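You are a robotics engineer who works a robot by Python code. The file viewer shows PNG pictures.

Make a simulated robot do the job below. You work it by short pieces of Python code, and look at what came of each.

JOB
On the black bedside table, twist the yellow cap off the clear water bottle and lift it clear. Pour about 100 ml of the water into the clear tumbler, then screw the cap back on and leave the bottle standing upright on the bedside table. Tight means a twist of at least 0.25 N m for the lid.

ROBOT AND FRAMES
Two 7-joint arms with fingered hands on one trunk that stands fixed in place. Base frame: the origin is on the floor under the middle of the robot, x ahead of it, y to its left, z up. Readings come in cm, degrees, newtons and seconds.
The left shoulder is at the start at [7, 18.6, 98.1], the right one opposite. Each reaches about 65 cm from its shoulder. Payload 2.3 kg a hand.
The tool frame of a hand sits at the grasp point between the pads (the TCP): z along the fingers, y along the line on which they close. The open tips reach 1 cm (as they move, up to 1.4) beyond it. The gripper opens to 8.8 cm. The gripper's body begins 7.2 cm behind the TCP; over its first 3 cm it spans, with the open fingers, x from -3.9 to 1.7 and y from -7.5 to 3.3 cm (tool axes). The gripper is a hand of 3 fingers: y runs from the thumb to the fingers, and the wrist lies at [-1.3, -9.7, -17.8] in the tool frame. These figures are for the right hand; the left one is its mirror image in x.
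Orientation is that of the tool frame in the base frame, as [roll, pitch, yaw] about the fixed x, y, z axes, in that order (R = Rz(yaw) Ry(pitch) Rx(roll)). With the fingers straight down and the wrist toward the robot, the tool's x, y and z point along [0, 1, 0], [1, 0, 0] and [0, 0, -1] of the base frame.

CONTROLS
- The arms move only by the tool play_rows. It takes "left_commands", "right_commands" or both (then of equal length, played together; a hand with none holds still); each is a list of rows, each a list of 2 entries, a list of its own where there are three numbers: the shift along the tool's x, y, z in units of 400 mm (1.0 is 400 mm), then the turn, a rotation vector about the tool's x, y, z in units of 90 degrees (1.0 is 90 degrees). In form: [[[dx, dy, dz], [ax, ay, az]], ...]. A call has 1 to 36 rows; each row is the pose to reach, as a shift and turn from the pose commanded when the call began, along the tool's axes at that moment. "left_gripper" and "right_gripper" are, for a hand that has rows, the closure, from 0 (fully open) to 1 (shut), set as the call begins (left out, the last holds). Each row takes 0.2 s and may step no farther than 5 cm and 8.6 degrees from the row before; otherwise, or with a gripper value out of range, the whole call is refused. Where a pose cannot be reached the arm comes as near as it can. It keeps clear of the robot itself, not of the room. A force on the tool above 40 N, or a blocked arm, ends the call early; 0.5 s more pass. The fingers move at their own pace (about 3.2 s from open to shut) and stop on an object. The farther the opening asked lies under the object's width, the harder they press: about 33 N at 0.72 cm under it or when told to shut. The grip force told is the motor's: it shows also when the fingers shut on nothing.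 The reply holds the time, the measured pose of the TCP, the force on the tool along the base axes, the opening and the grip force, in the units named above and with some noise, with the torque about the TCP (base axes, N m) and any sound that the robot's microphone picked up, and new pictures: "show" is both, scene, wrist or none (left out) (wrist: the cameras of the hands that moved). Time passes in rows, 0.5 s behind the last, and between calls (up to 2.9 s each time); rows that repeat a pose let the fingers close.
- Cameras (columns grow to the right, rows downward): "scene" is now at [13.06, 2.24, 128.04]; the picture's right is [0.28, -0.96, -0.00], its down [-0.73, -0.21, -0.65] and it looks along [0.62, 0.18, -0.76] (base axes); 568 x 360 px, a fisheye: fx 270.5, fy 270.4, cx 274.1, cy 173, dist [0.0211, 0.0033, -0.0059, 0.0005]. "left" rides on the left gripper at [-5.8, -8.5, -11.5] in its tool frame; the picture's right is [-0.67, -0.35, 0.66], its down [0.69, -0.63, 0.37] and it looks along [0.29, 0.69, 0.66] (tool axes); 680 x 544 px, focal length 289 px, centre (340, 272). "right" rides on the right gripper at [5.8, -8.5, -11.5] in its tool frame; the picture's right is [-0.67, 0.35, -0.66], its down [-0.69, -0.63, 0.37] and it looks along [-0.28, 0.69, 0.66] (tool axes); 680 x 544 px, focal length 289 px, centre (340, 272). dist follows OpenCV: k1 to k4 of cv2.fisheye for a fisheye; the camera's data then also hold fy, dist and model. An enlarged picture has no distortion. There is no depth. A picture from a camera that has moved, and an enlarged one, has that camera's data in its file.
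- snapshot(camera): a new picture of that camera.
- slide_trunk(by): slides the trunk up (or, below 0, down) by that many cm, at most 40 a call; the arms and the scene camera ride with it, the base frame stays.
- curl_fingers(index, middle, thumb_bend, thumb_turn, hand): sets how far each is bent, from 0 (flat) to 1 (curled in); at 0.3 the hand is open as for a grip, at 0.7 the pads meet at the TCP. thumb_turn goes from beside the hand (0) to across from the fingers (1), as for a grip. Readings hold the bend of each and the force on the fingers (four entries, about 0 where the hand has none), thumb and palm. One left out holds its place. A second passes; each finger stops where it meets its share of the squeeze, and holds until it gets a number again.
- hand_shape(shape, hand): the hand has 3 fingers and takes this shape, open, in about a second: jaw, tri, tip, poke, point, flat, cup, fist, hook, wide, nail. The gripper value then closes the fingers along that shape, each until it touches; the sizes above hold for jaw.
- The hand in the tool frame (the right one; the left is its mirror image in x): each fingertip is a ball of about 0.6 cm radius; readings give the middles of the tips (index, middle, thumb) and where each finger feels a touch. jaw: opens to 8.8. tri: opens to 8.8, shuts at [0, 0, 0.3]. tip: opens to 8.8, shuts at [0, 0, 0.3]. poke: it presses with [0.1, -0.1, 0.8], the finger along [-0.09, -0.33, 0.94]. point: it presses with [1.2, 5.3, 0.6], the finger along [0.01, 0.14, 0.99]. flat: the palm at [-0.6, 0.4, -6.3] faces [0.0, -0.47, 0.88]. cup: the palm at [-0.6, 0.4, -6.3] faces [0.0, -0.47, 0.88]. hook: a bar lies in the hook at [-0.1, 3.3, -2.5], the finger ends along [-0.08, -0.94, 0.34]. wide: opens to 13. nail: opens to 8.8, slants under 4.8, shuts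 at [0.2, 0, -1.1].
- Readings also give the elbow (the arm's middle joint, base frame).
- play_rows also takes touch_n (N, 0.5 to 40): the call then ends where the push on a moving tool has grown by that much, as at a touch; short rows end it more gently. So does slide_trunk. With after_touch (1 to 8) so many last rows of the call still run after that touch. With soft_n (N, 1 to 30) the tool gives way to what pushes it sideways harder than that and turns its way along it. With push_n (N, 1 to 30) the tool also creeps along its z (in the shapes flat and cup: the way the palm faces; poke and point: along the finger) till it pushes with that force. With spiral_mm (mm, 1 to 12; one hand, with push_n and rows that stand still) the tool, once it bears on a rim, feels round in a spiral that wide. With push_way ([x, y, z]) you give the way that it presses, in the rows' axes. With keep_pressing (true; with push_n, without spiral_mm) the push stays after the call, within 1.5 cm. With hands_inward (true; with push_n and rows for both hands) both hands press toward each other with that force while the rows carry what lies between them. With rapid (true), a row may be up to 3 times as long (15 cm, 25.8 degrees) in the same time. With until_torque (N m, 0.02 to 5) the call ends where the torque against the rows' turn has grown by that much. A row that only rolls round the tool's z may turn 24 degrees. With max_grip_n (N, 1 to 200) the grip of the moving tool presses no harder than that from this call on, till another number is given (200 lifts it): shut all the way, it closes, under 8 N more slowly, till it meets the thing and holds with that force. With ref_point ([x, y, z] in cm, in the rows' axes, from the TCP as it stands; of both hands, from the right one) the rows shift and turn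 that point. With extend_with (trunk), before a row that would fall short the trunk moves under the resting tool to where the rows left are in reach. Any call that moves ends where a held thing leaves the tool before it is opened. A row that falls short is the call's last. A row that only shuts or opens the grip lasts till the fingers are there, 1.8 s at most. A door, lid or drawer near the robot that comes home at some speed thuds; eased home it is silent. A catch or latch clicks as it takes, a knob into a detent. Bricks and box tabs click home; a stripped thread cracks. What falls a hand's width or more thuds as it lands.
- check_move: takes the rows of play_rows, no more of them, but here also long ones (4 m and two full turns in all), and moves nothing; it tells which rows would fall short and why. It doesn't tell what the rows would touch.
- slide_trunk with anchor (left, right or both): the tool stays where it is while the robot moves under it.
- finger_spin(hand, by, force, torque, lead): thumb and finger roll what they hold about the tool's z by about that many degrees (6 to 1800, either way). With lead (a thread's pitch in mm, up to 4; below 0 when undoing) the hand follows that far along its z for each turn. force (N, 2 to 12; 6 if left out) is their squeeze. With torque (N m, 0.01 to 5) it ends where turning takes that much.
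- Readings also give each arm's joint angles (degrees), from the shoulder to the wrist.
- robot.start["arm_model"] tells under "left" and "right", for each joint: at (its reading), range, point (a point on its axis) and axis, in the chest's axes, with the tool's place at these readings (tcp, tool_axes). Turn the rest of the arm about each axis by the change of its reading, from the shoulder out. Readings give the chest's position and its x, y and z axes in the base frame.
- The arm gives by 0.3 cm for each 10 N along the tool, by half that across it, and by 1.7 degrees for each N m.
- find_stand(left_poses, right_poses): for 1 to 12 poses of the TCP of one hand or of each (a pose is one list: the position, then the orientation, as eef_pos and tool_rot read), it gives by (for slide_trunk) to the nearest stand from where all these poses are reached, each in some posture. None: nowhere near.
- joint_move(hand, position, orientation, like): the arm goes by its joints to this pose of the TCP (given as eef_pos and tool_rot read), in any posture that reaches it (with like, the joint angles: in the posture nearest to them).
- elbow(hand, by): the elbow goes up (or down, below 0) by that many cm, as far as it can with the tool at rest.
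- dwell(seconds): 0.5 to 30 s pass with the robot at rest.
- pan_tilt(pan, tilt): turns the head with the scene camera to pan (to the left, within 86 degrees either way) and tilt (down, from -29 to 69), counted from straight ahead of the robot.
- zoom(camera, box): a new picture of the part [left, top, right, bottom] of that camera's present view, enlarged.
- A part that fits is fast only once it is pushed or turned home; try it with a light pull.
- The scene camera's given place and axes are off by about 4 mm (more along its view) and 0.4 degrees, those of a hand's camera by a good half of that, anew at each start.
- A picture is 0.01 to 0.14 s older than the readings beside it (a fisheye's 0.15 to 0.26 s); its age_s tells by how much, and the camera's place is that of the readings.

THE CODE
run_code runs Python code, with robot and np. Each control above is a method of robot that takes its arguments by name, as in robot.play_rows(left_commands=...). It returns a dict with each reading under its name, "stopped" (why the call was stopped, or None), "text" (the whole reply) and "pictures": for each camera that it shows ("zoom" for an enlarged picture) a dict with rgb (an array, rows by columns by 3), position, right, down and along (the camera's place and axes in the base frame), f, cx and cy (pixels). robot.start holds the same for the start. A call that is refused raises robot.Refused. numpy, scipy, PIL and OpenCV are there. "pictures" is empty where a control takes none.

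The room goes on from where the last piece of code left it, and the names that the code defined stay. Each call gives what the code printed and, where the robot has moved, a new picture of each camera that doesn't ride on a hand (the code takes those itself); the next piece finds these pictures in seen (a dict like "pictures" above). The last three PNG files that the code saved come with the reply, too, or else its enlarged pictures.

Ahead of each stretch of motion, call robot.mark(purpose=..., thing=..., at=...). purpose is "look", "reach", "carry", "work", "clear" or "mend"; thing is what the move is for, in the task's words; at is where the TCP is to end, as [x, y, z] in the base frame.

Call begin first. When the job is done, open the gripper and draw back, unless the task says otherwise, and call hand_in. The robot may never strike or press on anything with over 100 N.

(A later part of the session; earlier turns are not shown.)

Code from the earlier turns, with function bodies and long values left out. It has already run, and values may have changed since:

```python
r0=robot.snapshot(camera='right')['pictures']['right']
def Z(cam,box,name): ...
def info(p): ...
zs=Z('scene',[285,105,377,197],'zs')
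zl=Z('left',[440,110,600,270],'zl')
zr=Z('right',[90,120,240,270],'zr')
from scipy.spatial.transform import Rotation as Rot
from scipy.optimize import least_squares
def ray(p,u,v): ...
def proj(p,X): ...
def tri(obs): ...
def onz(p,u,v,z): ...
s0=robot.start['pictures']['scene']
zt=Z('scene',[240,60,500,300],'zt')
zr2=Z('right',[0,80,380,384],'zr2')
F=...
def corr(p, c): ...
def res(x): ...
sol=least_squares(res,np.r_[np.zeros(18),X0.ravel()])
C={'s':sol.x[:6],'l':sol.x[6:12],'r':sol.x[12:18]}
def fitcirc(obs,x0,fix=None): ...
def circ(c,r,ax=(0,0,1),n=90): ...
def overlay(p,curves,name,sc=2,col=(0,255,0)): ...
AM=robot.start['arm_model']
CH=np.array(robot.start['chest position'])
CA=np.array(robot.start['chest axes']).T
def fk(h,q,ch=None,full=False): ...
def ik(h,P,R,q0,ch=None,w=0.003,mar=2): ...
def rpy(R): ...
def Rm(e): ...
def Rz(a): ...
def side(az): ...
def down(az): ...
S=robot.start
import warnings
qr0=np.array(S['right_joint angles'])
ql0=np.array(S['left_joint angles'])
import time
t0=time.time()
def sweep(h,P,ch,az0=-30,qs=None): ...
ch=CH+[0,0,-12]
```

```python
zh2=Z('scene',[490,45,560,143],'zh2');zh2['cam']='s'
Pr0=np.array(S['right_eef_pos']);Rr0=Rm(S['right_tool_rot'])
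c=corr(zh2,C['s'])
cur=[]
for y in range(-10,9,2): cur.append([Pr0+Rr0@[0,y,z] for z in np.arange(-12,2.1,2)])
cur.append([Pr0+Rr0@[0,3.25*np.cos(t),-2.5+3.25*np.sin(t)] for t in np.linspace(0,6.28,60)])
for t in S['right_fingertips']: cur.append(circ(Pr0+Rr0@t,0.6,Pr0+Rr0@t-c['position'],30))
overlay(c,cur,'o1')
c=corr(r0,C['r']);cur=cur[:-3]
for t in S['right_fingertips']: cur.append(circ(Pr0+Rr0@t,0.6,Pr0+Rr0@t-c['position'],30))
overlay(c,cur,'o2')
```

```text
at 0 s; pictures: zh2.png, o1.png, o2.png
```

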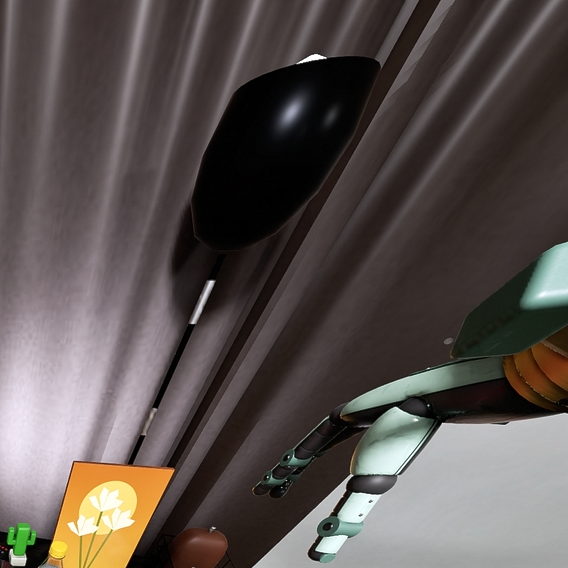

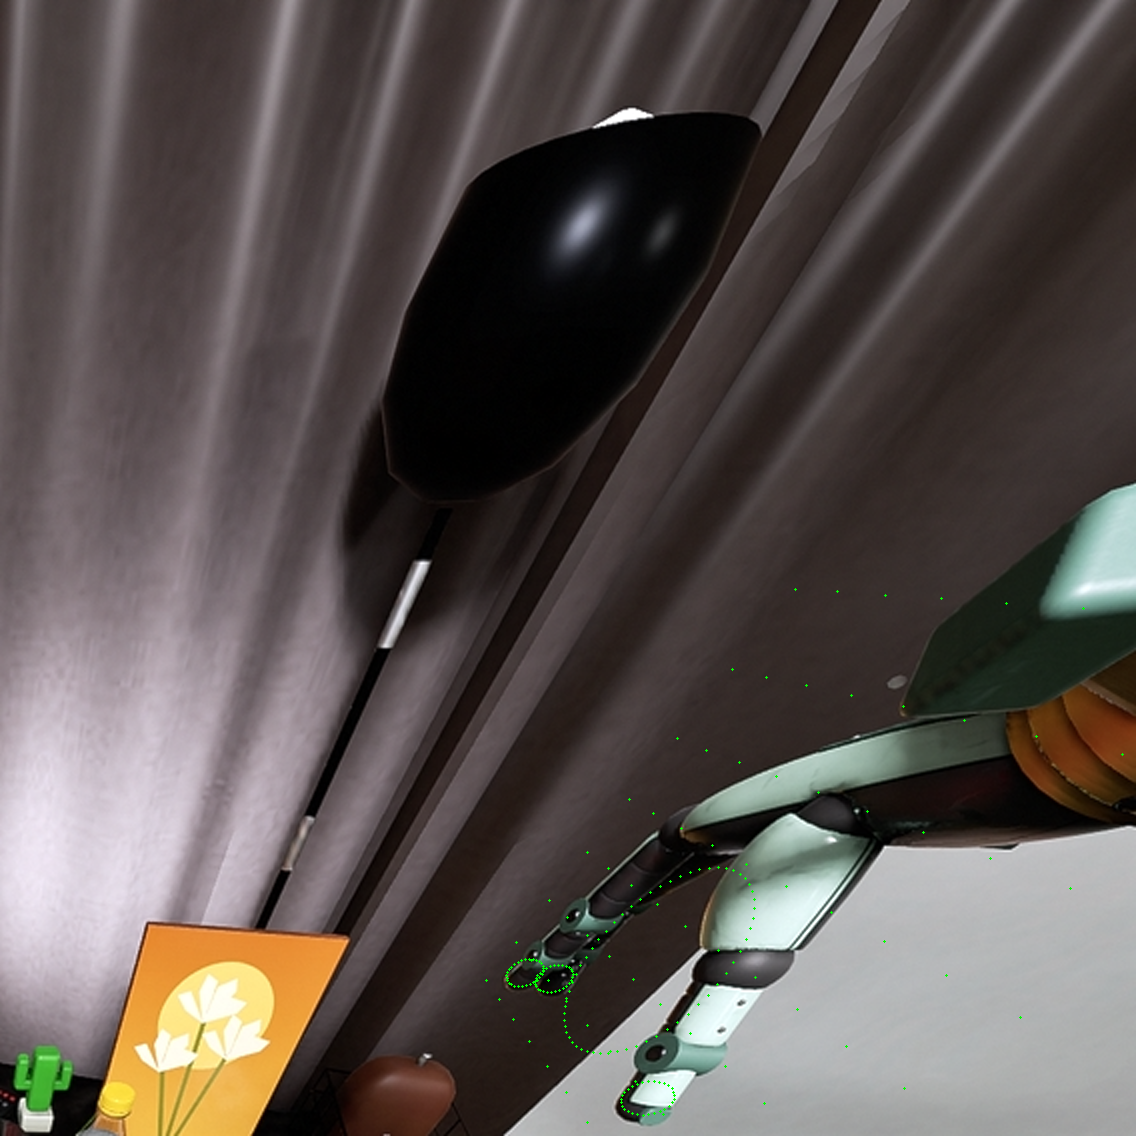

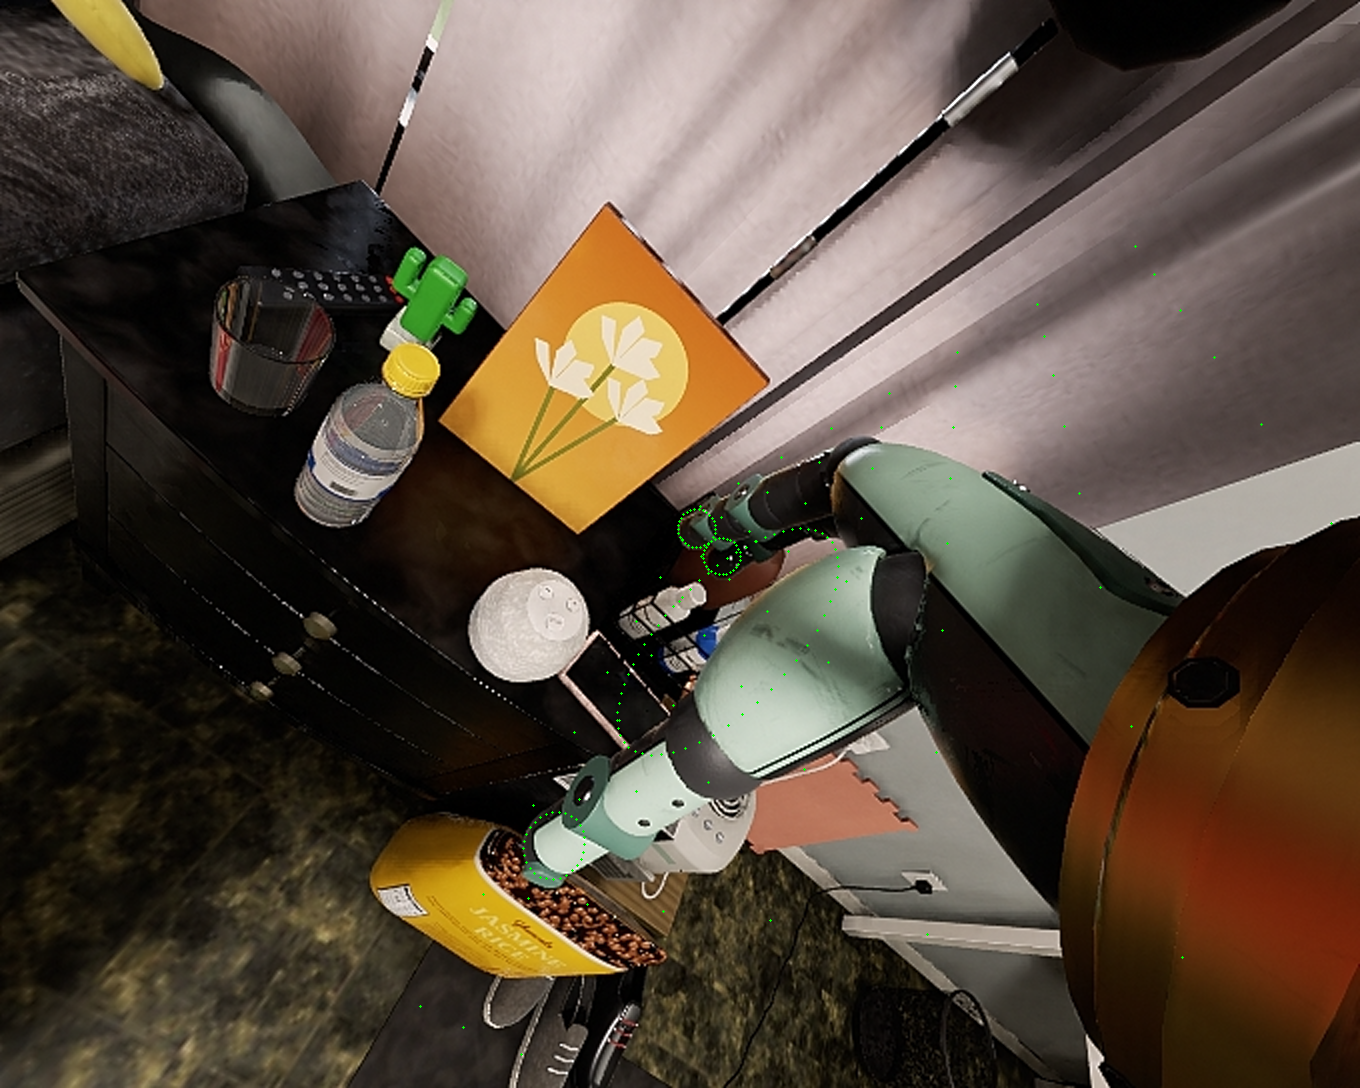

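```python
ch2=corr(zh2,C['s']);cr0=corr(r0,C['r'])
for n,a,b in [('thumb IP pin',(655,1052),(583,792)),('thumb MCP',(743,965),(712,748)),('thumb base',(830,815),(895,610)),('idx PIP pin',(573,915),(742,492)),('idx DIP',(535,955),(708,512)),('idx MCP',(682,830),(850,463))]:
    X,e=tri([(ch2,a[0]/2,a[1]/2),(cr0,b[0]/2,b[1]/2)]);print(n,Rr0.T@(X-Pr0),e)
ct=corr(zt,C['s'])
for u,v in ((22,262),(100,283),(200,310),(330,335),(445,348)): print('edge',onz(ct,u,v,71.65))
print('white',tri([(ct,318,285),(corr(zr2,C['r']),472,416)]))
print('rice',tri([(corr(s0,C['s']),440,270),(cr0,250,416)]),tri([(corr(s0,C['s']),505,277),(cr0,333,478)]))
print('lamp',tri([(ch2,225,250),(cr0,570,33)]))
```

```text
thumb IP pin [ 0.63 -4.36 -1.34] [0.01, 0.01]
thumb MCP [ 0.25 -3.57 -4.16] [0.02, 0.02]
thumb base [ 1.04 -2.5  -7.93] [0.02, 0.02]
idx PIP pin [ 1.13  3.91 -2.76] [0.04, 0.04]
idx DIP [ 0.79  4.76 -0.71] [0.05, 0.05]
idx MCP [ 0.96  2.46 -6.32] [0.09, 0.09]
edge [57.42 21.65 71.65]
edge [56.68  7.72 71.65]
edge [55.81 -8.56 71.65]
edge [ 56.64 -27.68  71.65]
edge [ 58.99 -43.69  71.65]
white (array([ 61.39, -24.15,  76.83]), [0.05, 0.05])
rice (array([ 53.09, -44.86,  46.66]), [0.5, 0.5]) (array([ 52.24, -74.26,  49.39]), [0.37, 0.37])
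lamp (array([110.45, -23.87, 132.18]), [2.72, 2.72])
at 0 s; pictures: none, as the robot has not moved
```

```python
from scipy.spatial.transform import Slerp
def sideh(h,az):
    z=np.array([np.cos(np.radians(az)),np.sin(np.radians(az)),0]);x=np.array([0,0,1. if h=='right' else -1.]);return np.stack([x,np.cross(z,x),z],1)
def interp(A,B,n,ease=False):
    s=np.arange(1,n+1)/n
    if ease: s=s*s*(3-2*s)
    Rs=Slerp([0,1],Rot.from_matrix([A[1],B[1]]))(s).as_matrix()
    return [(A[0]+(B[0]-A[0])*t,R) for t,R in zip(s,Rs)]
def rows(base,poses):
    P0,R0=base
    return [[(R0.T@(P-P0)/40).tolist(),(Rot.from_matrix(R0.T@R).as_rotvec()/(np.pi/2)).tolist()] for P,R in poses]
def track(h,q,poses,ch,show=4):
    for i,(P,R) in enumerate(poses):
        q2,e=ik(h,P,R,q,ch);d=abs(q2-q).max();q=q2
        if i%show==show-1 or e>0.05 or i==len(poses)-1: print(i,q.round(),round(e,2),'step',round(d),'elbow',fk(h,q,ch,True)[2][3].round())
    return q
BOT=np.array([61.25,-3.7,71.65]);TUM=np.array([65.08,7.8,80.83])
dz=-12;ch=CH+[0,0,dz]
def pourpose(h,az,beta,th,lip,L=11.2,dep=-1.4):
    R0=sideh(h,az);sg=1 if h=='right' else -1
    d=R0@[0,-np.cos(np.radians(beta)),np.sin(np.radians(beta))]
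    ax=np.cross([0,0,1],d);Rt=Rot.from_rotvec(ax*np.radians(th)).as_matrix()
    off=R0@[sg*L,0,dep]+1.2*d
    return (lip-Rt@off,Rt@R0)
for h,az,azt,azp in (('left',-55,-75,-15),('right',45,75,10)):
    print(h)
    A=(np.array(S[h+'_eef_pos'])+[0,0,dz],Rm(S[h+'_tool_rot']))
    R=sideh(h,az);G=(BOT+[0,0,10.5]+1.4*R[:,2],R);Pg=(G[0]-8*R[:,2],R)
    q=track(h,np.array(S[h+'_joint angles']),interp(A,Pg,16)+interp(Pg,G,4),ch)
    R=sideh(h,azt);T=(np.array([41,-3 if h=='left' else 3,76])+1.4*R[:,2],R)
    q=track(h,q,interp(G,T,8),ch)
    lip=TUM+[0,0,2.5]
    P1=pourpose(h,azp,15,50,lip)
    q=track(h,q,interp(T,P1,8)+[pourpose(h,azp,15,t,lip) for t in (60,70,80,90)],ch,2)
```

```text
left
3 [ 133.   40.   95.   71.   97.   86. -129.] 0.0 step 8 elbow [21. 32. 99.]
7 [119.  49.  93.  95.  83.  58. -96.] 0.0 step 9 elbow [21. 35. 94.]
11 [ 96.  47.  97. 105.  40.  43. -50.] 0.0 step 13 elbow [24. 34. 88.]
15 [ 65.  28. 112.  93. -10.  42. -15.] 0.0 step 12 elbow [27. 27. 78.]
19 [ 70.   7. 111.  63. -15.  33. -13.] 0.0 step 9 elbow [29. 19. 79.]
3 [ 59.  25. 109. 101. -17.  42. -13.] 0.0 step 8 elbow [26. 26. 76.]
7 [ 46.  37. 106. 124. -26.  42. -12.] 0.0 step 5 elbow [22. 31. 73.]
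1 [ 52.  40. 106. 118. -25.  49. -20.] 0.0 step 4 elbow [22. 32. 75.]
3 [ 56.  38. 106. 106. -29.  53. -26.] 0.0 step 7 elbow [24. 31. 76.]
5 [ 60.  32. 105.  85. -38.  55. -27.] 0.0 step 11 elbow [25. 29. 77.]
7 [ 67.  17. 101.  46. -52.  52. -17.] 0.0 step 24 elbow [28. 23. 78.]
9 [ 72.  25.  97.  55. -53.  48. -32.] 0.0 step 8 elbow [28. 26. 80.]
11 [ 79.  31.  92.  60. -53.  41. -47.] 0.0 step 8 elbow [27. 29. 82.]
right
3 [168.  28.  31.  81. -40. -53.  41.] 0.0 step 8 elbow [ 13. -28. 106.]
7 [168.  26.  17. 103. -50. -12.  74.] 0.0 step 13 elbow [ 13. -28. 106.]
11 [154.   6.   4. 113. -21.  36.  78.] 0.0 step 9 elbow [ 19. -21. 106.]
15 [128.   1.  12. 103.  -1.  64.  81.] 0.0 step 7 elbow [ 26. -18.  99.]
19 [118.  -8.  15.  75.   8.  49.  75.] 0.0 step 8 elbow [ 28. -15.  95.]
3 [123.  -6.  17. 106.  -9.  71.  81.] 0.0 step 6 elbow [ 27. -16.  97.]
7 [120.  -9.  17. 124. -21.  89.  79.] 0.0 step 4 elbow [ 28. -14.  96.]
1 [122. -13.  19. 115.  -1.  82.  68.] 0.0 step 10 elbow [ 27. -13.  96.]
3 [119. -19.  18.  98.  18.  76.  52.] 0.0 step 9 elbow [ 27. -10.  95.]
5 [106. -21.  18.  70.  30.  73.  25.] 0.0 step 16 elbow [ 28. -10.  90.]
7 [ 75. -21.  53.  13.  -3.  60. -15.] 1.8 step 32 elbow [27. -9. 80.]
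8 [ 77. -20.  52.  12.  -6.  59. -22.] 0.81 step 7 elbow [27. -9. 80.]
9 [ 81. -16.  50.  21.  -6.  61. -29.] 0.01 step 9 elbow [ 28. -11.  82.]
11 [ 96.  -6.  46.  46.  -4.  65. -45.] 0.0 step 8 elbow [ 30. -14.  87.]
at 0 s; pictures: none, as the robot has not moved
```

```python
dz=-12;ch=CH+[0,0,dz];sh=ch+CA@np.array(AM['left']['point'][1])
lip=TUM+[0,0,2.5]
for beta in (10,20,30):
  for azp in (-15,-30,-45):
    o=[]
    for th in (50,65,85):
        P,R=pourpose('left',azp,beta,th,lip)
        W=P+R@[1.3,-9.7,-17.8];cam=P+R@[-5.8,-8.5,-11.5]
        q,e=ik('left',P,R,np.array([70,20,105,60,-30,40,-20.]),ch)
        o.append((round(float(np.linalg.norm(W-sh)),1),W.round().tolist()))
    print(beta,azp,o,'cam',cam.round(),'tcp',P.round(),q.round())
for P in ([40,-3,87],[38,-3,87],[40,-6,87],[42,-6,85]):
    o=sweep('right',np.array(P),ch,az0=0,qs=qr0)
    print(P,min(o),max(o))
    for a in sorted(o):
        if a%45==0: print('  ',a,o[a].round(),fk('right',o[a],ch,True)[2][[3,5]].round().tolist())
```

```text
10 -15 [(43.7, [48.0, 15.0, 71.0]), (43.2, [48.0, 18.0, 73.0]), (42.5, [48.0, 21.0, 77.0])] cam [54. 14. 77.] tcp [67. 19. 83.] [ 79.  25.  84.  44. -67.  45. -19.]
10 -30 [(46.0, [50.0, 20.0, 71.0]), (46.5, [51.0, 22.0, 73.0]), (46.9, [52.0, 25.0, 77.0])] cam [56. 16. 77.] tcp [70. 18. 83.] [ 81.  13.  70.  12. -92.  40.  30.]
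10 -45 [(49.5, [54.0, 23.0, 71.0]), (50.8, [56.0, 25.0, 73.0]), (52.1, [57.0, 28.0, 77.0])] cam [59. 18. 77.] tcp [73. 16. 83.] [  82.   13.   82.   12. -118.   38.   47.]
20 -15 [(41.0, [46.0, 14.0, 74.0]), (39.9, [46.0, 16.0, 76.0]), (38.9, [45.0, 18.0, 80.0])] cam [52. 12. 80.] tcp [65. 19. 83.] [ 80.  33.  91.  69. -36.  49. -59.]
20 -30 [(43.0, [48.0, 19.0, 74.0]), (42.8, [48.0, 21.0, 76.0]), (42.5, [49.0, 23.0, 80.0])] cam [54. 15. 80.] tcp [68. 19. 83.] [ 84.  27.  84.  44. -70.  29. -13.]
20 -45 [(46.5, [52.0, 23.0, 74.0]), (47.1, [52.0, 25.0, 76.0]), (47.4, [53.0, 27.0, 80.0])] cam [56. 18. 80.] tcp [71. 17. 83.] [  86.   14.   62.   12. -104.   33.   48.]
30 -15 [(38.9, [44.0, 13.0, 76.0]), (37.6, [44.0, 14.0, 79.0]), (36.7, [43.0, 15.0, 83.0])] cam [51. 10. 82.] tcp [63. 19. 83.] [ 86.  32.  89.  80. -12.  64. -77.]
30 -30 [(40.3, [46.0, 18.0, 76.0]), (39.7, [46.0, 20.0, 79.0]), (39.2, [46.0, 20.0, 83.0])] cam [52. 13. 82.] tcp [66. 19. 83.] [ 90.  34.  82.  67. -20.  36. -62.]
30 -45 [(43.7, [49.0, 23.0, 76.0]), (43.7, [50.0, 24.0, 79.0]), (43.5, [50.0, 25.0, 83.0])] cam [54. 16. 82.] tcp [69. 18. 83.] [ 94.  23.  62.  34. -85.  20.  24.]
[40, -3, 87] -60 120
   -45 [162. -19.  33.  74. -32. -78.  89.] [[15.0, -10.0, 106.0], [32.0, 3.0, 105.0]]
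   0 [168.  -1.  36.  95. -36. -48.  53.] [[14.0, -17.0, 108.0], [30.0, -4.0, 105.0]]
   45 [150.  23.  52.  93. -40. -49.   5.] [[19.0, -26.0, 105.0], [34.0, -11.0, 105.0]]
   90 [128.  22.  71.  66. -29. -76. -48.] [[25.0, -25.0, 99.0], [41.0, -13.0, 105.0]]
[38, -3, 87] -75 120
   -45 [164. -14.  41.  80. -38. -80.  96.] [[15.0, -12.0, 107.0], [30.0, 3.0, 105.0]]
   0 [168.   5.  44. 101. -46. -52.  62.] [[13.0, -19.0, 108.0], [28.0, -4.0, 105.0]]
   45 [150.  27.  58.  99. -47. -51.  13.] [[19.0, -27.0, 104.0], [32.0, -11.0, 105.0]]
   90 [128.  26.  77.  75. -34. -75. -42.] [[24.0, -27.0, 99.0], [39.0, -13.0, 105.0]]
[40, -6, 87] -75 120
   -45 [163. -12.  35.  81. -38. -75.  90.] [[15.0, -13.0, 107.0], [32.0, -0.0, 105.0]]
   0 [168.   7.  36. 100. -43. -48.  53.] [[14.0, -20.0, 108.0], [30.0, -7.0, 105.0]]
   45 [150.  29.  53.  95. -42. -51.   3.] [[19.0, -28.0, 104.0], [34.0, -14.0, 105.0]]
   90 [128.  27.  71.  68. -30. -79. -51.] [[24.0, -27.0, 99.0], [41.0, -16.0, 105.0]]
[42, -6, 85] -75 105
   -45 [161. -19.  25.  79. -30. -68.  85.] [[16.0, -10.0, 106.0], [34.0, -0.0, 103.0]]
   0 [168.  -3.  26.  98. -29. -38.  43.] [[14.0, -16.0, 108.0], [32.0, -7.0, 103.0]]
   45 [150.  24.  44.  92. -34. -45.  -6.] [[19.0, -26.0, 104.0], [36.0, -14.0, 103.0]]
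   90 [128.  23.  63.  63. -24. -77. -58.] [[25.0, -26.0, 99.0], [43.0, -16.0, 103.0]]
at 0 s; pictures: none, as the robot has not moved
```

```python
def show(r,hs=('left','right')):
    print('stopped:',r.get('stopped'),'t',r.get('clock'))
    for h in hs:
        print(h,{k[len(h)+1:]:v for k,v in r.items() if k.startswith(h+'_')})
    print({k:v for k,v in r.items() if not k.startswith(('left_','right_')) and k not in('text','pictures','stopped','clock','chest axes')})
def meas(r,h): return (np.array(r[h+'_eef_pos'],float),Rm(r[h+'_tool_rot']))
RG=sideh('left',-50);G=(BOT+[0,0,10.5]+1.4*RG[:,2],RG);PG=(G[0]-8*RG[:,2]+[0,0,5],RG)
robot.mark(purpose='reach',thing='clear water bottle',at=G[0].round(1).tolist())
r=robot.slide_trunk(by=-12);show(r)
cmd={h:meas(r,h) for h in('left','right')}
path=interp(cmd['left'],PG,24,True)
print(np.degrees(Rot.from_matrix(cmd['left'][1].T@RG).magnitude()))
print(robot.check_move(left_commands=rows(cmd['left'],path+[G]))['text'])
```

```text
stopped: None t 2.0
left {'eef_pos': [41.89, 21.35, 103.95], 'tool_rot': [-179.9, 0.1, 90.0], 'wrist_force': [0.1, -0.2, -0.1], 'moment': [0.0, 0.0, 0.0], 'opening': 8.75, 'gripper_force': 0.0, 'shape': 'jaw', 'bend': [0.3, 0.3, 0.3, 0.97], 'finger forces': [0.0, 0.0, 0.0, 0.0, 0.0, 0.1], 'fingertips': [[-0.45, 4.93, 0.19], [0.99, 5.03, 0.22], [0.06, -5.04, 0.01]], 'joint angles': [145.1, 20.2, 90.3, 31.1, 93.3, 107.8, -168.4], 'elbow': [19.67, 24.29, 104.53]}
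right {'eef_pos': [41.53, -18.62, 102.38], 'tool_rot': [-179.9, 0.1, 90.0], 'wrist_force': [-0.1, -0.4, -0.5], 'moment': [-0.03, -0.01, 0.0], 'opening': 8.78, 'gripper_force': 0.0, 'shape': 'jaw', 'bend': [0.3, 0.3, 0.3, 0.97], 'finger forces': [0.1, 0.0, 0.1, 0.0, 0.1, 0.0], 'fingertips': [[0.52, 4.91, 0.17], [-0.83, 5.04, 0.33], [-0.01, -4.97, 0.07]], 'joint angles': [164.8, 13.5, 28.9, 48.8, -30.7, -85.5, 11.5], 'elbow': [14.7, -23.16, 106.79]}
{'trunk travel left (down, up)': [-41.9, 42.1], 'chest position': [0.29, 0.04, 86.3], 'head pan, tilt': [16.3, 49.4]}
96.66125586503077
every row is in reach
left fingertips at the last pose, as now bent (base frame): [[66.1, -1.8, 82.5], [66.2, -1.8, 81.1], [58.4, -8.1, 82.0]]
at 2 s; pictures: scene
```

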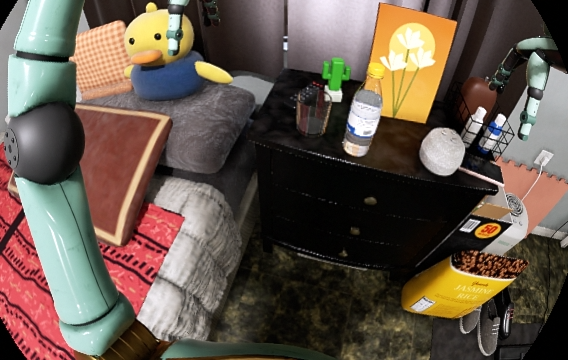

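```python
sn=robot.snapshot(camera='left');print(sn.keys())
cmd['left']=(np.array([42.0,21.3,103.92]),Rm([-179.95,0.05,90]))
cmd['right']=(np.array([41.5,-18.55,102.41]),Rm([-179.95,0.05,89.95]))
def play(L=None,R=None,**kw):
    a={}
    if L is not None: a['left_commands']=rows(cmd['left'],L)
    if R is not None: a['right_commands']=rows(cmd['right'],R)
    r=robot.play_rows(**a,**kw)
    for h,p in(('left',L),('right',R)):
        if p is not None:
            m=meas(r,h)
            if r['stopped'] or any(k in kw for k in('soft_n','push_n')): cmd[h]=m
            else:
                cmd[h]=p[-1];print(h,'err',m[0]-p[-1][0],np.degrees(Rot.from_matrix(m[1]@p[-1][1].T).as_rotvec()))
    return r
r=play(L=interp(cmd['left'],PG,19,True),show='wrist');show(r,['left'])
p=r['pictures']['left'];p['cam']='l'
def bottle_curves(B,ax=(0,0,1)):
    ax=np.array(ax,float)
    return [circ(B+ax*h,rr,ax) for h,rr in((0.35,3.1),(6.33,3.27),(11.3,3.27),(14.7,2.8),(21.7,1.5),(20.4,1.56))]
tum_curves=[circ(TUM,4.05),circ([65.1,7.82,71.62],3.42)]
overlay(corr(p,C['l']),bottle_curves(BOT)+tum_curves,'o1');pgl=p
z=Z('scene',[270,40,410,180],'z');z['cam']='s'
overlay(corr(z,C['s']),bottle_curves(BOT)+tum_curves,'z')
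```

```text
dict_keys(['stopped', 'text', 'taken', 'pictures'])
left err [-0.14 -0.12 -0.16] [-0.19  0.07  0.2 ]
stopped: None t 7.0
left {'eef_pos': [56.87, 1.24, 86.99], 'tool_rot': [-60.8, 89.8, -110.6], 'wrist_force': [0.3, 0.7, 0.0], 'moment': [0.01, 0.01, 0.02], 'opening': 8.78, 'gripper_force': 0.0, 'shape': 'jaw', 'bend': [0.3, 0.3, 0.3, 0.97], 'finger forces': [0.0, 0.0, 0.1, 0.0, 0.0, 0.1], 'fingertips': [[-0.45, 4.93, 0.19], [0.99, 5.03, 0.22], [0.06, -5.04, 0.01]], 'joint angles': [83.8, 28.7, 97.5, 98.6, -1.7, 56.7, -5.9], 'elbow': [28.21, 27.73, 84.2]}
{"left joints allow a turn about the tool's z of": [130.0, -140.0], 'trunk travel left (down, up)': [-41.9, 42.1], 'chest position': [0.41, 0.04, 86.12], 'head pan, tilt': [16.3, 49.4]}
at 7 s; pictures: scene, o1.png, z.png
```

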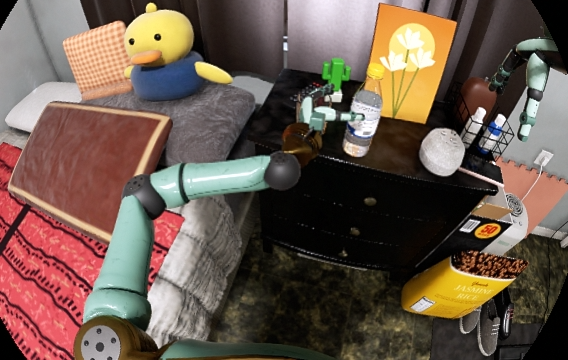

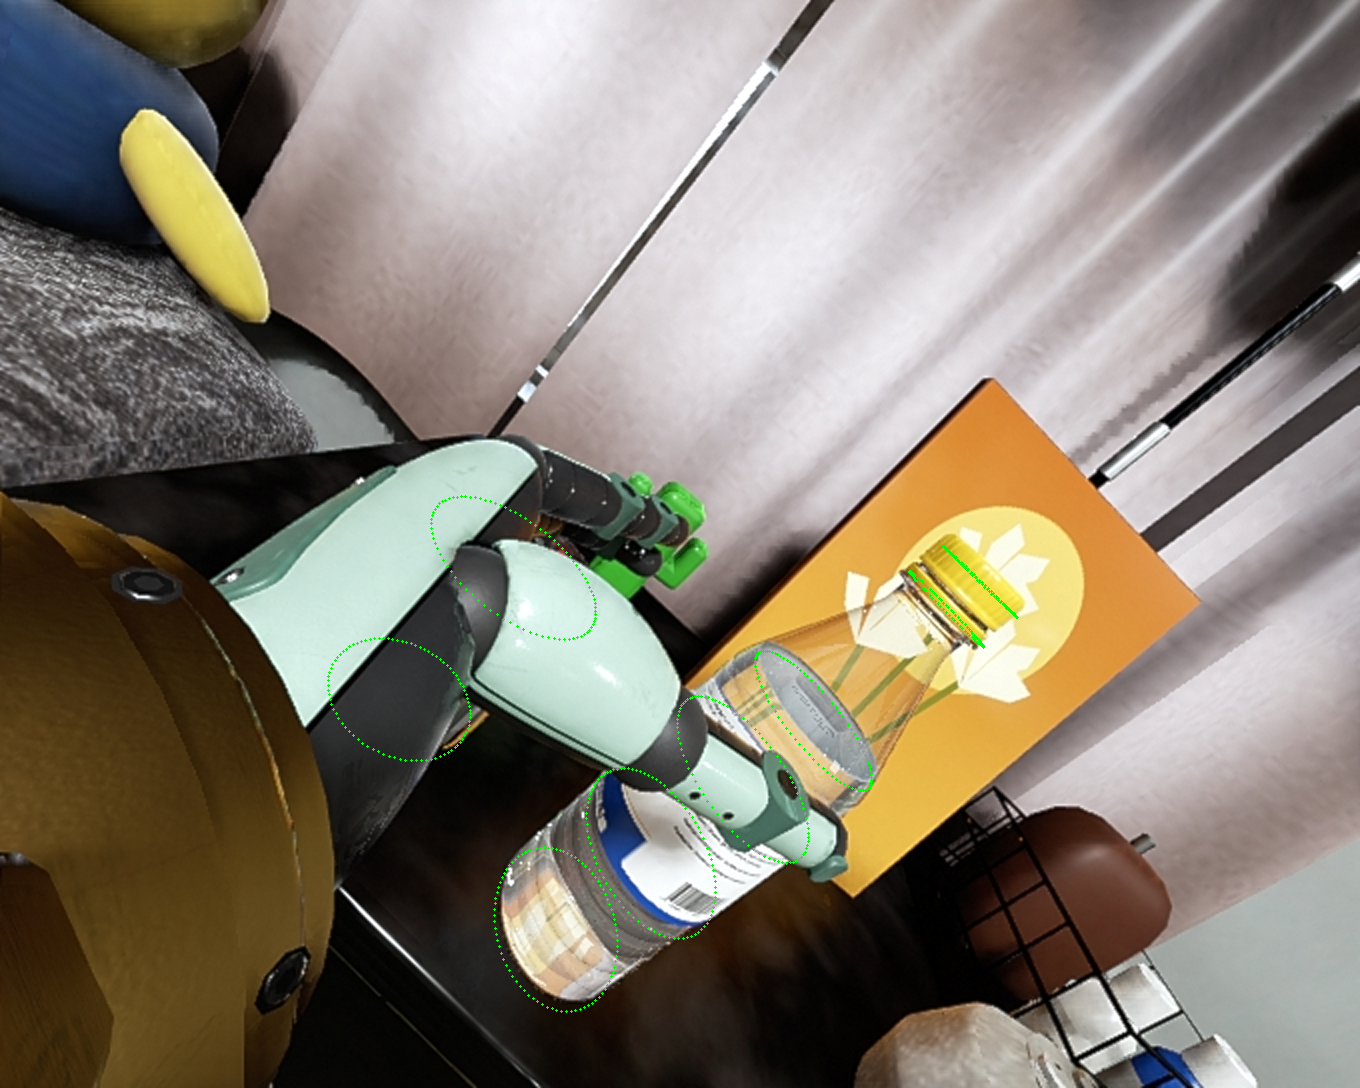

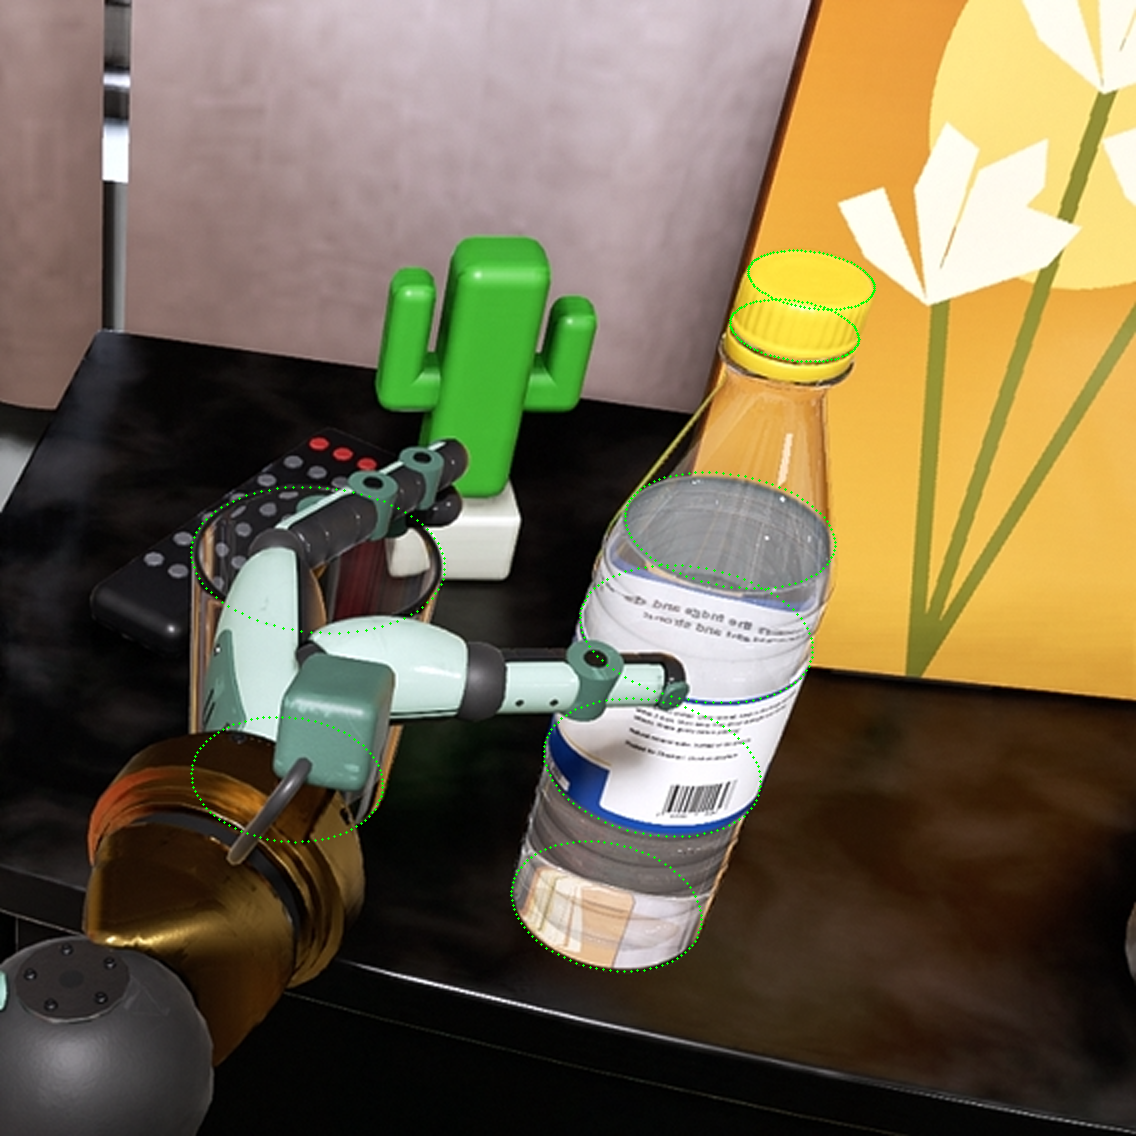

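```python
zl3=Z('left',[340,180,610,450],'zl3');zl3['cam']='l';info(zl3);info(pgl)
zl4=Z('left',[440,260,520,335],'zl4');zl4['cam']='l';info(zl4)
zs3=z;info(zs3)
zl5=Z('left',[235,330,440,510],'zl5');zl5['cam']='l'
```

```text
{'position': [42.9, 4.63, 92.95], 'right': [0.1576, -0.7235, 0.672], 'down': [-0.2437, -0.688, -0.6836], 'along': [0.957, -0.0561, -0.2847], 'f': 582.0, 'cx': 68.0, 'cy': 185.4, 'age_s': 0.018, 'cam': 'l'} (544, 680, 3)
{'position': [42.9, 4.63, 92.95], 'right': [0.1576, -0.7235, 0.672], 'down': [-0.2437, -0.688, -0.6836], 'along': [0.957, -0.0561, -0.2847], 'f': 288.9, 'cx': 340.0, 'cy': 272.0, 'age_s': 0.018, 'cam': 'l'} (544, 680, 3)
{'position': [42.9, 4.63, 92.95], 'right': [0.1576, -0.7235, 0.672], 'down': [-0.2437, -0.688, -0.6836], 'along': [0.957, -0.0561, -0.2847], 'f': 2095.4, 'cx': -675.5, 'cy': 87.0, 'age_s': 0.018, 'cam': 'l'} (544, 680, 3)
{'position': [13.08, 2.18, 116.04], 'right': [0.2808, -0.9598, -0.0016], 'down': [-0.7321, -0.2131, -0.647], 'along': [0.6207, 0.1828, -0.7625], 'f': 926.2, 'cx': 15.1, 'cy': 541.2, 'age_s': 0.205, 'cam': 's'} (568, 568, 3)
at 7 s; pictures: zl3.png, zl4.png, zl5.png
```

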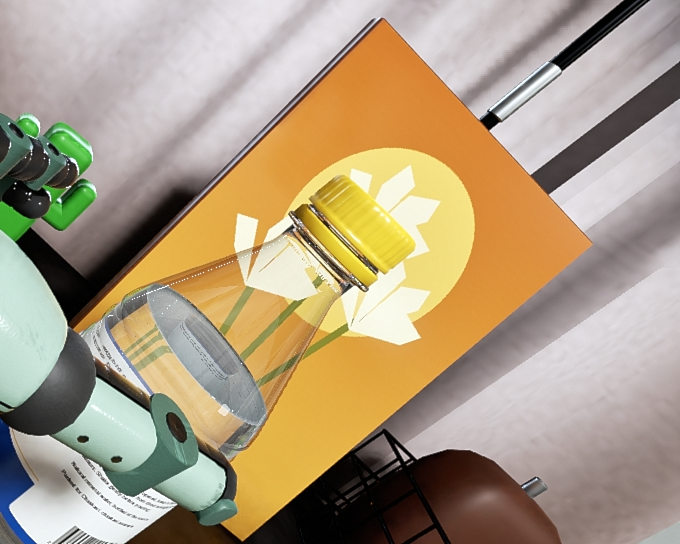

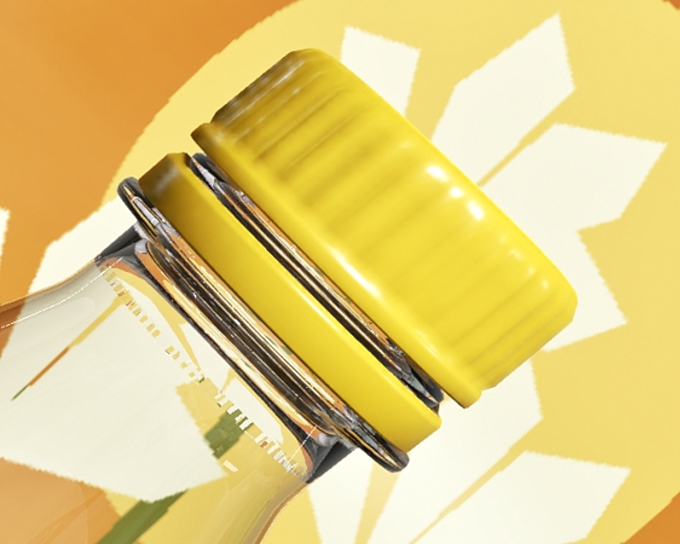

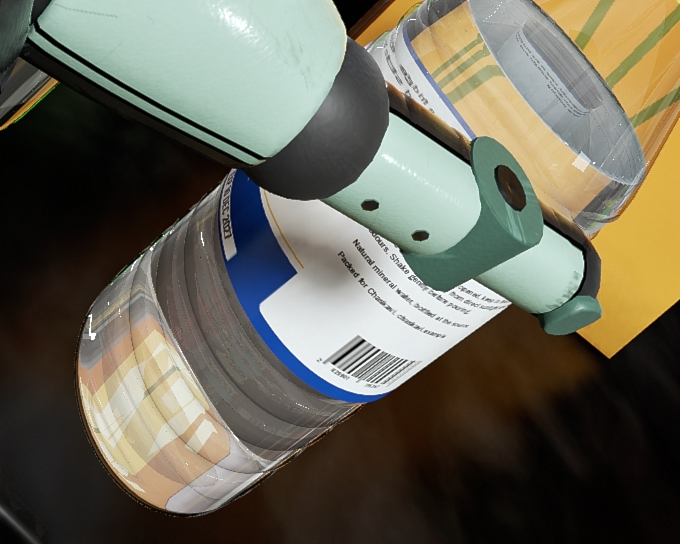

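```python
F[0]+=[(zl3,236,213),(zs3,419,101.5)]
F[1]+=[(zs3,540,113.5)]
F[2]+=[(zl4,345,26)]
F[4]+=[(zl4,559,12)]
F[5]+=[(zl4,667,144)]
F[6]+=[(zl3,421,338)]
F[7]+=[(zl3,430,291)]
F[8]+=[(zl3,243,540)]
F[9]+=[(zl3,383,19)]
F[11]+=[(zl3,591,243)]
F[2].pop()
F[12]+=[(zs3,171,226.5)]
# label corner (blue step) on the bottle
F.append([(zs,353,385),(zl,505,324),(zl5,298,272),(zs3,304.5,384)])
def bundle():
    global C,sol
    X0=np.array([tri(f)[0] for f in F])
    sol=least_squares(res,np.r_[np.zeros(18),X0.ravel()],loss='soft_l1',f_scale=2)
    C={'s':sol.x[:6],'l':sol.x[6:12],'r':sol.x[12:18]}
    print(C);print(sol.fun[:-18].std(),abs(sol.fun[:-18]).max())
    i=0
    for k,f in enumerate(F):
        print(k,sol.x[18:].reshape(-1,3)[k],abs(sol.fun[i:i+2*len(f)]).max().round(1));i+=2*len(f)
bundle()
c4=corr(zl4,C['l'])
print('cap top',tri([(corr(zs,C['s']),481,79),(corr(zl,C['l']),423,67),(corr(zr,C['r']),494,221),(c4,446,165)]))
```

```text
{'s': array([-0.49,  0.29,  0.2 , -0.34, -0.04,  0.06]), 'l': array([-0.61,  0.2 , -0.22, -0.18,  0.48,  0.23]), 'r': array([-0.09, -0.23, -0.55, -0.24, -0.77, -0.31])}
7.91727734980561 50.3101286647408
0 [76.87 -5.35 88.52] 6.2
1 [ 77.49 -12.65  88.42] 0.8
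2 [78.   -8.14 94.97] 0.8
3 [ 78.52 -10.48  97.52] 0.2
4 [ 80.9  -12.2   97.45] 50.3
5 [ 77.75 -13.56  96.82] 38.9
6 [ 78.5  -19.66  90.79] 7.2
7 [ 78.67 -17.71  93.15] 6.3
8 [ 76.3  -22.68  72.86] 1.8
9 [ 78.61  -2.99 101.65] 8.9
10 [74.32 -3.41 72.87] 0.0
11 [ 80.32 -22.37 101.79] 8.5
12 [81.99  9.65 74.25] 0.7
13 [81.39  8.57 74.36] 0.2
14 [72.59 15.27 74.41] 0.6
15 [60.26 -3.14 93.86] 0.9
16 [ 54.13 -10.05  62.12] 0.8
17 [ 53.51 -10.06  30.  ] 0.9
18 [57.38 -1.78 80.37] 0.9
cap top (array([60.48, -3.22, 93.55]), [0.14, 0.07, 0.17, 0.23])
at 7 s; pictures: none, as the robot has not moved
```

```python
F[4].pop();F[5].pop()
F[2]+=[(zl4,345,26)];F[3]+=[(zl4,559,12)];F[4]+=[(zl4,667,144)];F[5]+=[(zl4,627,323)]
bundle()
c4=corr(zl4,C['l'])
print('cap top',tri([(corr(zs,C['s']),481,79),(corr(zl,C['l']),423,67),(corr(zr,C['r']),494,221),(c4,446,165)]))
```

```text
{'s': array([-0.23,  0.32,  0.44,  0.06,  0.09,  0.05]), 'l': array([-0.15, -0.04, -0.26,  0.14, -0.26,  0.01]), 'r': array([-0.04, -0.16, -0.3 , -0.03, -0.16, -0.09])}
0.4082441019004084 1.5894193962438976
0 [77.85 -5.67 88.52] 0.8
1 [ 78.46 -13.07  88.42] 0.9
2 [78.83 -8.53 95.05] 0.6
3 [ 79.39 -10.91  97.58] 0.6
4 [ 79.66 -13.96  97.34] 0.8
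5 [ 79.57 -15.96  94.88] 0.5
6 [ 79.52 -20.14  90.78] 0.6
7 [ 79.62 -18.13  93.21] 0.8
8 [ 77.67 -23.26  72.49] 0.7
9 [ 79.24  -3.29 101.87] 1.6
10 [75.57 -3.77 72.54] 0.1
11 [ 81.35 -22.85 101.88] 0.6
12 [83.38  9.43 73.97] 0.5
13 [82.8   8.34 74.03] 0.3
14 [73.82 15.1  74.08] 0.4
15 [60.85 -3.45 93.89] 0.7
16 [ 55.24 -10.44  61.53] 0.8
17 [ 55.15 -10.52  28.3 ] 0.5
18 [58.21 -2.07 80.2 ] 0.6
cap top (array([60.91, -3.45, 93.82]), [0.05, 0.03, 0.03, 0.04])
at 7 s; pictures: none, as the robot has not moved
```

```python
def cc(p): return corr(p,C[p['cam']])
cs,cl,cr=cc(zs),cc(zl),cc(zr)
rim=fitcirc([(cs,[(55,213),(140,154),(238,220),(150,278),(80,172),(210,175),(85,260),(215,260)]),(cl,[(131,415),(235,330),(301,385),(200,471)]),(cr,[(131,115),(205,65),(350,178),(285,228)])],[64,7,81,4]);print('rim',rim)
bot=fitcirc([(cs,[(55,350),(75,388),(130,408),(170,399)]),(cl,[(255,528),(300,516),(330,470)]),(cr,[(122,245),(160,300),(235,320)])],[64,7,72,3.6]);print('bot',bot)
inb=fitcirc([(cs,[(130,289),(75,308),(125,390),(90,380)])],[64,7,72,3.2],fix={0:bot[0][0],1:bot[0][1]});print('inner bottom',inb)
lab=fitcirc([(cs,[(310,380),(350,417),(400,430),(440,420)]),(cl,[(430,346),(475,352),(520,342),(560,310)]),(cr,[(305,420),(340,458),(400,475),(435,463)]),(cc(zl5),[(219,225),(248,320),(300,382),(365,403)])],[61,-3.6,77,3.3]);print('label low',lab)
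bb=fitcirc([(cs,[(290,455),(320,497),(370,513),(410,502)]),(cl,[(445,398),(490,407),(540,392),(575,358)]),(cr,[(277,465),(305,505),(350,520),(385,514)]),(cc(zl5),[(75,370),(95,452),(140,503),(185,517)])],[61,-3.6,72,3.3]);print('bottle bot',bb)
def silh(p,u,v,B,ax=np.array([0,0,1.])):
    o,d=ray(p,u,v);n=np.cross(d,ax);rr=(o-B)@n/np.linalg.norm(n)
    t,s=np.linalg.lstsq(np.stack([d,-ax],1),B-o,rcond=None)[0]
    return round(float(s),2),round(float(rr),2)
BOT=np.array([60.97,-3.46,72.15])
print([silh(c4,u,v,BOT) for u,v in((305,48),(578,305),(192,133),(467,408),(185,153),(442,422),(140,180),(405,452),(118,188),(402,472),(95,260),(308,483))])
print([silh(cc(zl3),u,v,BOT) for u,v in((265,243),(325,288),(200,268),(298,355),(150,285),(268,418),(120,302),(250,446),(82,330))])
ws=fitcirc([(cs,[(360,225),(420,183),(480,200),(505,250),(450,282),(390,265)]),(cc(zl3),[(147,298),(200,314),(250,372),(265,415),(200,385)])],[61,-3.6,87,3.]);print('water',ws)
```

```text
rim (array([64.83,  7.92, 81.3 ,  4.03]), np.float64(0.05138732253012407))
bot (array([64.88,  7.98, 72.12,  3.4 ]), np.float64(0.034646253376363914))
inner bottom (array([64.88,  7.98, 73.25,  3.31]), np.float64(0.06076864045895044))
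label low (array([61.08, -3.5 , 78.43,  3.23]), np.float64(0.04487521397275747))
bottle bot (array([61.17, -3.52, 72.3 ,  3.02]), np.float64(0.07564809385022699))
[(21.54, -1.48), (21.56, 1.46), (20.37, -1.56), (20.36, 1.56), (20.21, -1.47), (20.14, 1.53), (19.77, -1.54), (19.76, 1.54), (19.58, -1.62), (19.62, 1.64), (19.0, -1.27), (19.0, 1.27)]
[(18.39, -1.39), (18.79, 0.81), (16.23, -2.15), (16.76, 1.85), (14.51, -2.84), (14.74, 2.76), (13.27, -3.09), (13.72, 3.1), (11.44, -3.26)]
water (array([61.09, -3.56, 86.56,  2.78]), np.float64(0.07517643384957957))
at 7 s; pictures: none, as the robot has not moved
```

```python
BOT=np.array([61.03,-3.48,72.15]);TUM=np.array([64.85,7.94,81.3])
tum_curves=[circ(TUM,4.03),circ([64.88,7.98,72.12],3.4)]
def bottle_curves(B,ax=(0,0,1),cap=True):
    ax=np.array(ax,float)
    return [circ(B+ax*h,rr,ax) for h,rr in[(0.2,3.02),(6.28,3.24),(11.3,3.25),(19.6,1.63)]+([(21.55,1.47),(20.36,1.56)] if cap else [])]
G=(BOT+[0,0,10.2]+1.4*RG[:,2],RG)
cmd['left']=(np.array([56.88,1.29,87.08]),cmd['left'][1])
robot.mark(purpose='reach',thing='clear water bottle',at=G[0].round(1).tolist())
r=play(L=interp(cmd['left'],G,8,True));show(r,['left'])
z=Z('scene',[270,40,410,180],'z');z['cam']='s'
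overlay(cc(z),bottle_curves(BOT)+tum_curves,'z')
if max(r['left_finger forces'])<1 and not r['stopped']:
    r=play(L=[G]*6,left_gripper=1.0,max_grip_n=28,show='wrist');show(r,['left']);print(r['text'])
    z=Z('scene',[270,40,410,180],'z2');z['cam']='s'
    overlay(cc(z),bottle_curves(BOT)+tum_curves,'z2')
```

```text
left err [0.02 0.05 0.02] [-0.19 -0.07  0.2 ]
stopped: None t 9.6
left {'eef_pos': [61.95, -4.5, 82.37], 'tool_rot': [-19.0, 89.8, -68.8], 'wrist_force': [0.7, 0.3, 0.7], 'moment': [0.0, 0.02, 0.01], 'opening': 8.78, 'gripper_force': 0.1, 'shape': 'jaw', 'bend': [0.3, 0.3, 0.3, 0.97], 'finger forces': [0.0, 0.0, 0.0, 0.1, 0.1, 0.0], 'fingertips': [[-0.45, 4.93, 0.19], [0.99, 5.03, 0.22], [0.06, -5.04, 0.01]], 'joint angles': [79.2, 8.3, 95.0, 66.7, -12.8, 45.3, 2.1], 'elbow': [29.66, 19.83, 82.07]}
{"left joints allow a turn about the tool's z of": [60.0, -90.0], 'trunk travel left (down, up)': [-41.9, 42.1], 'chest position': [0.5, 0.12, 86.1], 'head pan, tilt': [16.3, 49.4]}
left err [ 0.08 -0.01  0.04] [-0.16 -0.12  0.1 ]
stopped: None t 12.4
left {'eef_pos': [62.01, -4.56, 82.39], 'tool_rot': [-2.8, 89.8, -52.7], 'wrist_force': [0.2, -0.7, 2.7], 'mean force': [0.34, -0.48, 0.47], 'moment': [-0.02, -0.01, -0.01], 'opening': 4.51, 'gripper_force': 28.0, 'shape': 'jaw', 'bend': [0.47, 0.48, 0.54, 0.99], 'finger forces': [22.4, 9.2, 0.0, 0.0, 31.4, 0.0], 'fingertips': [[-0.43, 3.09, 0.26], [0.96, 3.13, 0.32], [-0.11, -2.88, 0.23]], 'touch': [[-0.57, 3.19, -0.61], [0.78, 2.8, 0.06], [-0.04, -2.95, -0.81]], 'joint angles': [79.3, 8.2, 95.0, 66.5, -12.8, 45.1, 2.1], 'elbow': [29.66, 19.83, 82.07]}
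{"left joints allow a turn about the tool's z of": [60.0, -90.0], 'trunk travel left (down, up)': [-41.9, 42.1], 'chest position': [0.47, 0.07, 86.1], 'head pan, tilt': [16.3, 49.4]}
clock: 12.4
left_eef_pos: [62.01, -4.56, 82.39]
left_tool_rot: [-2.8, 89.8, -52.7]
left_wrist_force: [0.2, -0.7, 2.7]
left_mean force: [0.34, -0.48, 0.47]
left_moment: [-0.02, -0.01, -0.01]
left_opening: 4.51
left_gripper_force: 28.0
left_shape: jaw
left_bend: [0.47, 0.48, 0.54, 0.99]
left_finger forces: [22.4, 9.2, 0.0, 0.0, 31.4, 0.0]
left_fingertips: [[-0.43, 3.09, 0.26], [0.96, 3.13, 0.32], [-0.11, -2.88, 0.23]]
left_touch: [[-0.57, 3.19, -0.61], [0.78, 2.8, 0.06], [-0.04, -2.95, -0.81]]
left_joint angles: [79.3, 8.2, 95.0, 66.5, -12.8, 45.1, 2.1]
left_elbow: [29.66, 19.83, 82.07]
right_eef_pos: [41.48, -18.66, 102.34]
right_tool_rot: [-179.9, 0.0, 89.9]
right_wrist_force: [0.7, -0.5, 0.7]
right_mean force: [0.04, -0.09, 0.08]
right_moment: [0.02, 0.0, -0.01]
right_opening: 8.78
right_gripper_force: 0.0
right_shape: jaw
right_bend: [0.3, 0.3, 0.3, 0.97]
right_finger forces: [0.1, 0.0, 0.0, 0.0, 0.0, 0.1]
right_fingertips: [[0.52, 4.91, 0.17], [-0.83, 5.04, 0.33], [-0.01, -4.97, 0.07]]
right_joint angles: [165.1, 13.6, 28.9, 49.0, -30.6, -85.6, 11.6]
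right_elbow: [14.99, -22.89, 107.46]
left joints allow a turn about the tool's z of: [60.0, -90.0]
trunk travel left (down, up): [-41.9, 42.1]
chest position: [0.47, 0.07, 86.1]
chest axes: [[1.0, -0.0001, -0.0048], [0.0001, 1.0, 0.0015], [0.0048, -0.0015, 1.0]]
head pan, tilt: [16.3, 49.4]
at 12 s; pictures: scene, z.png, z2.png
```

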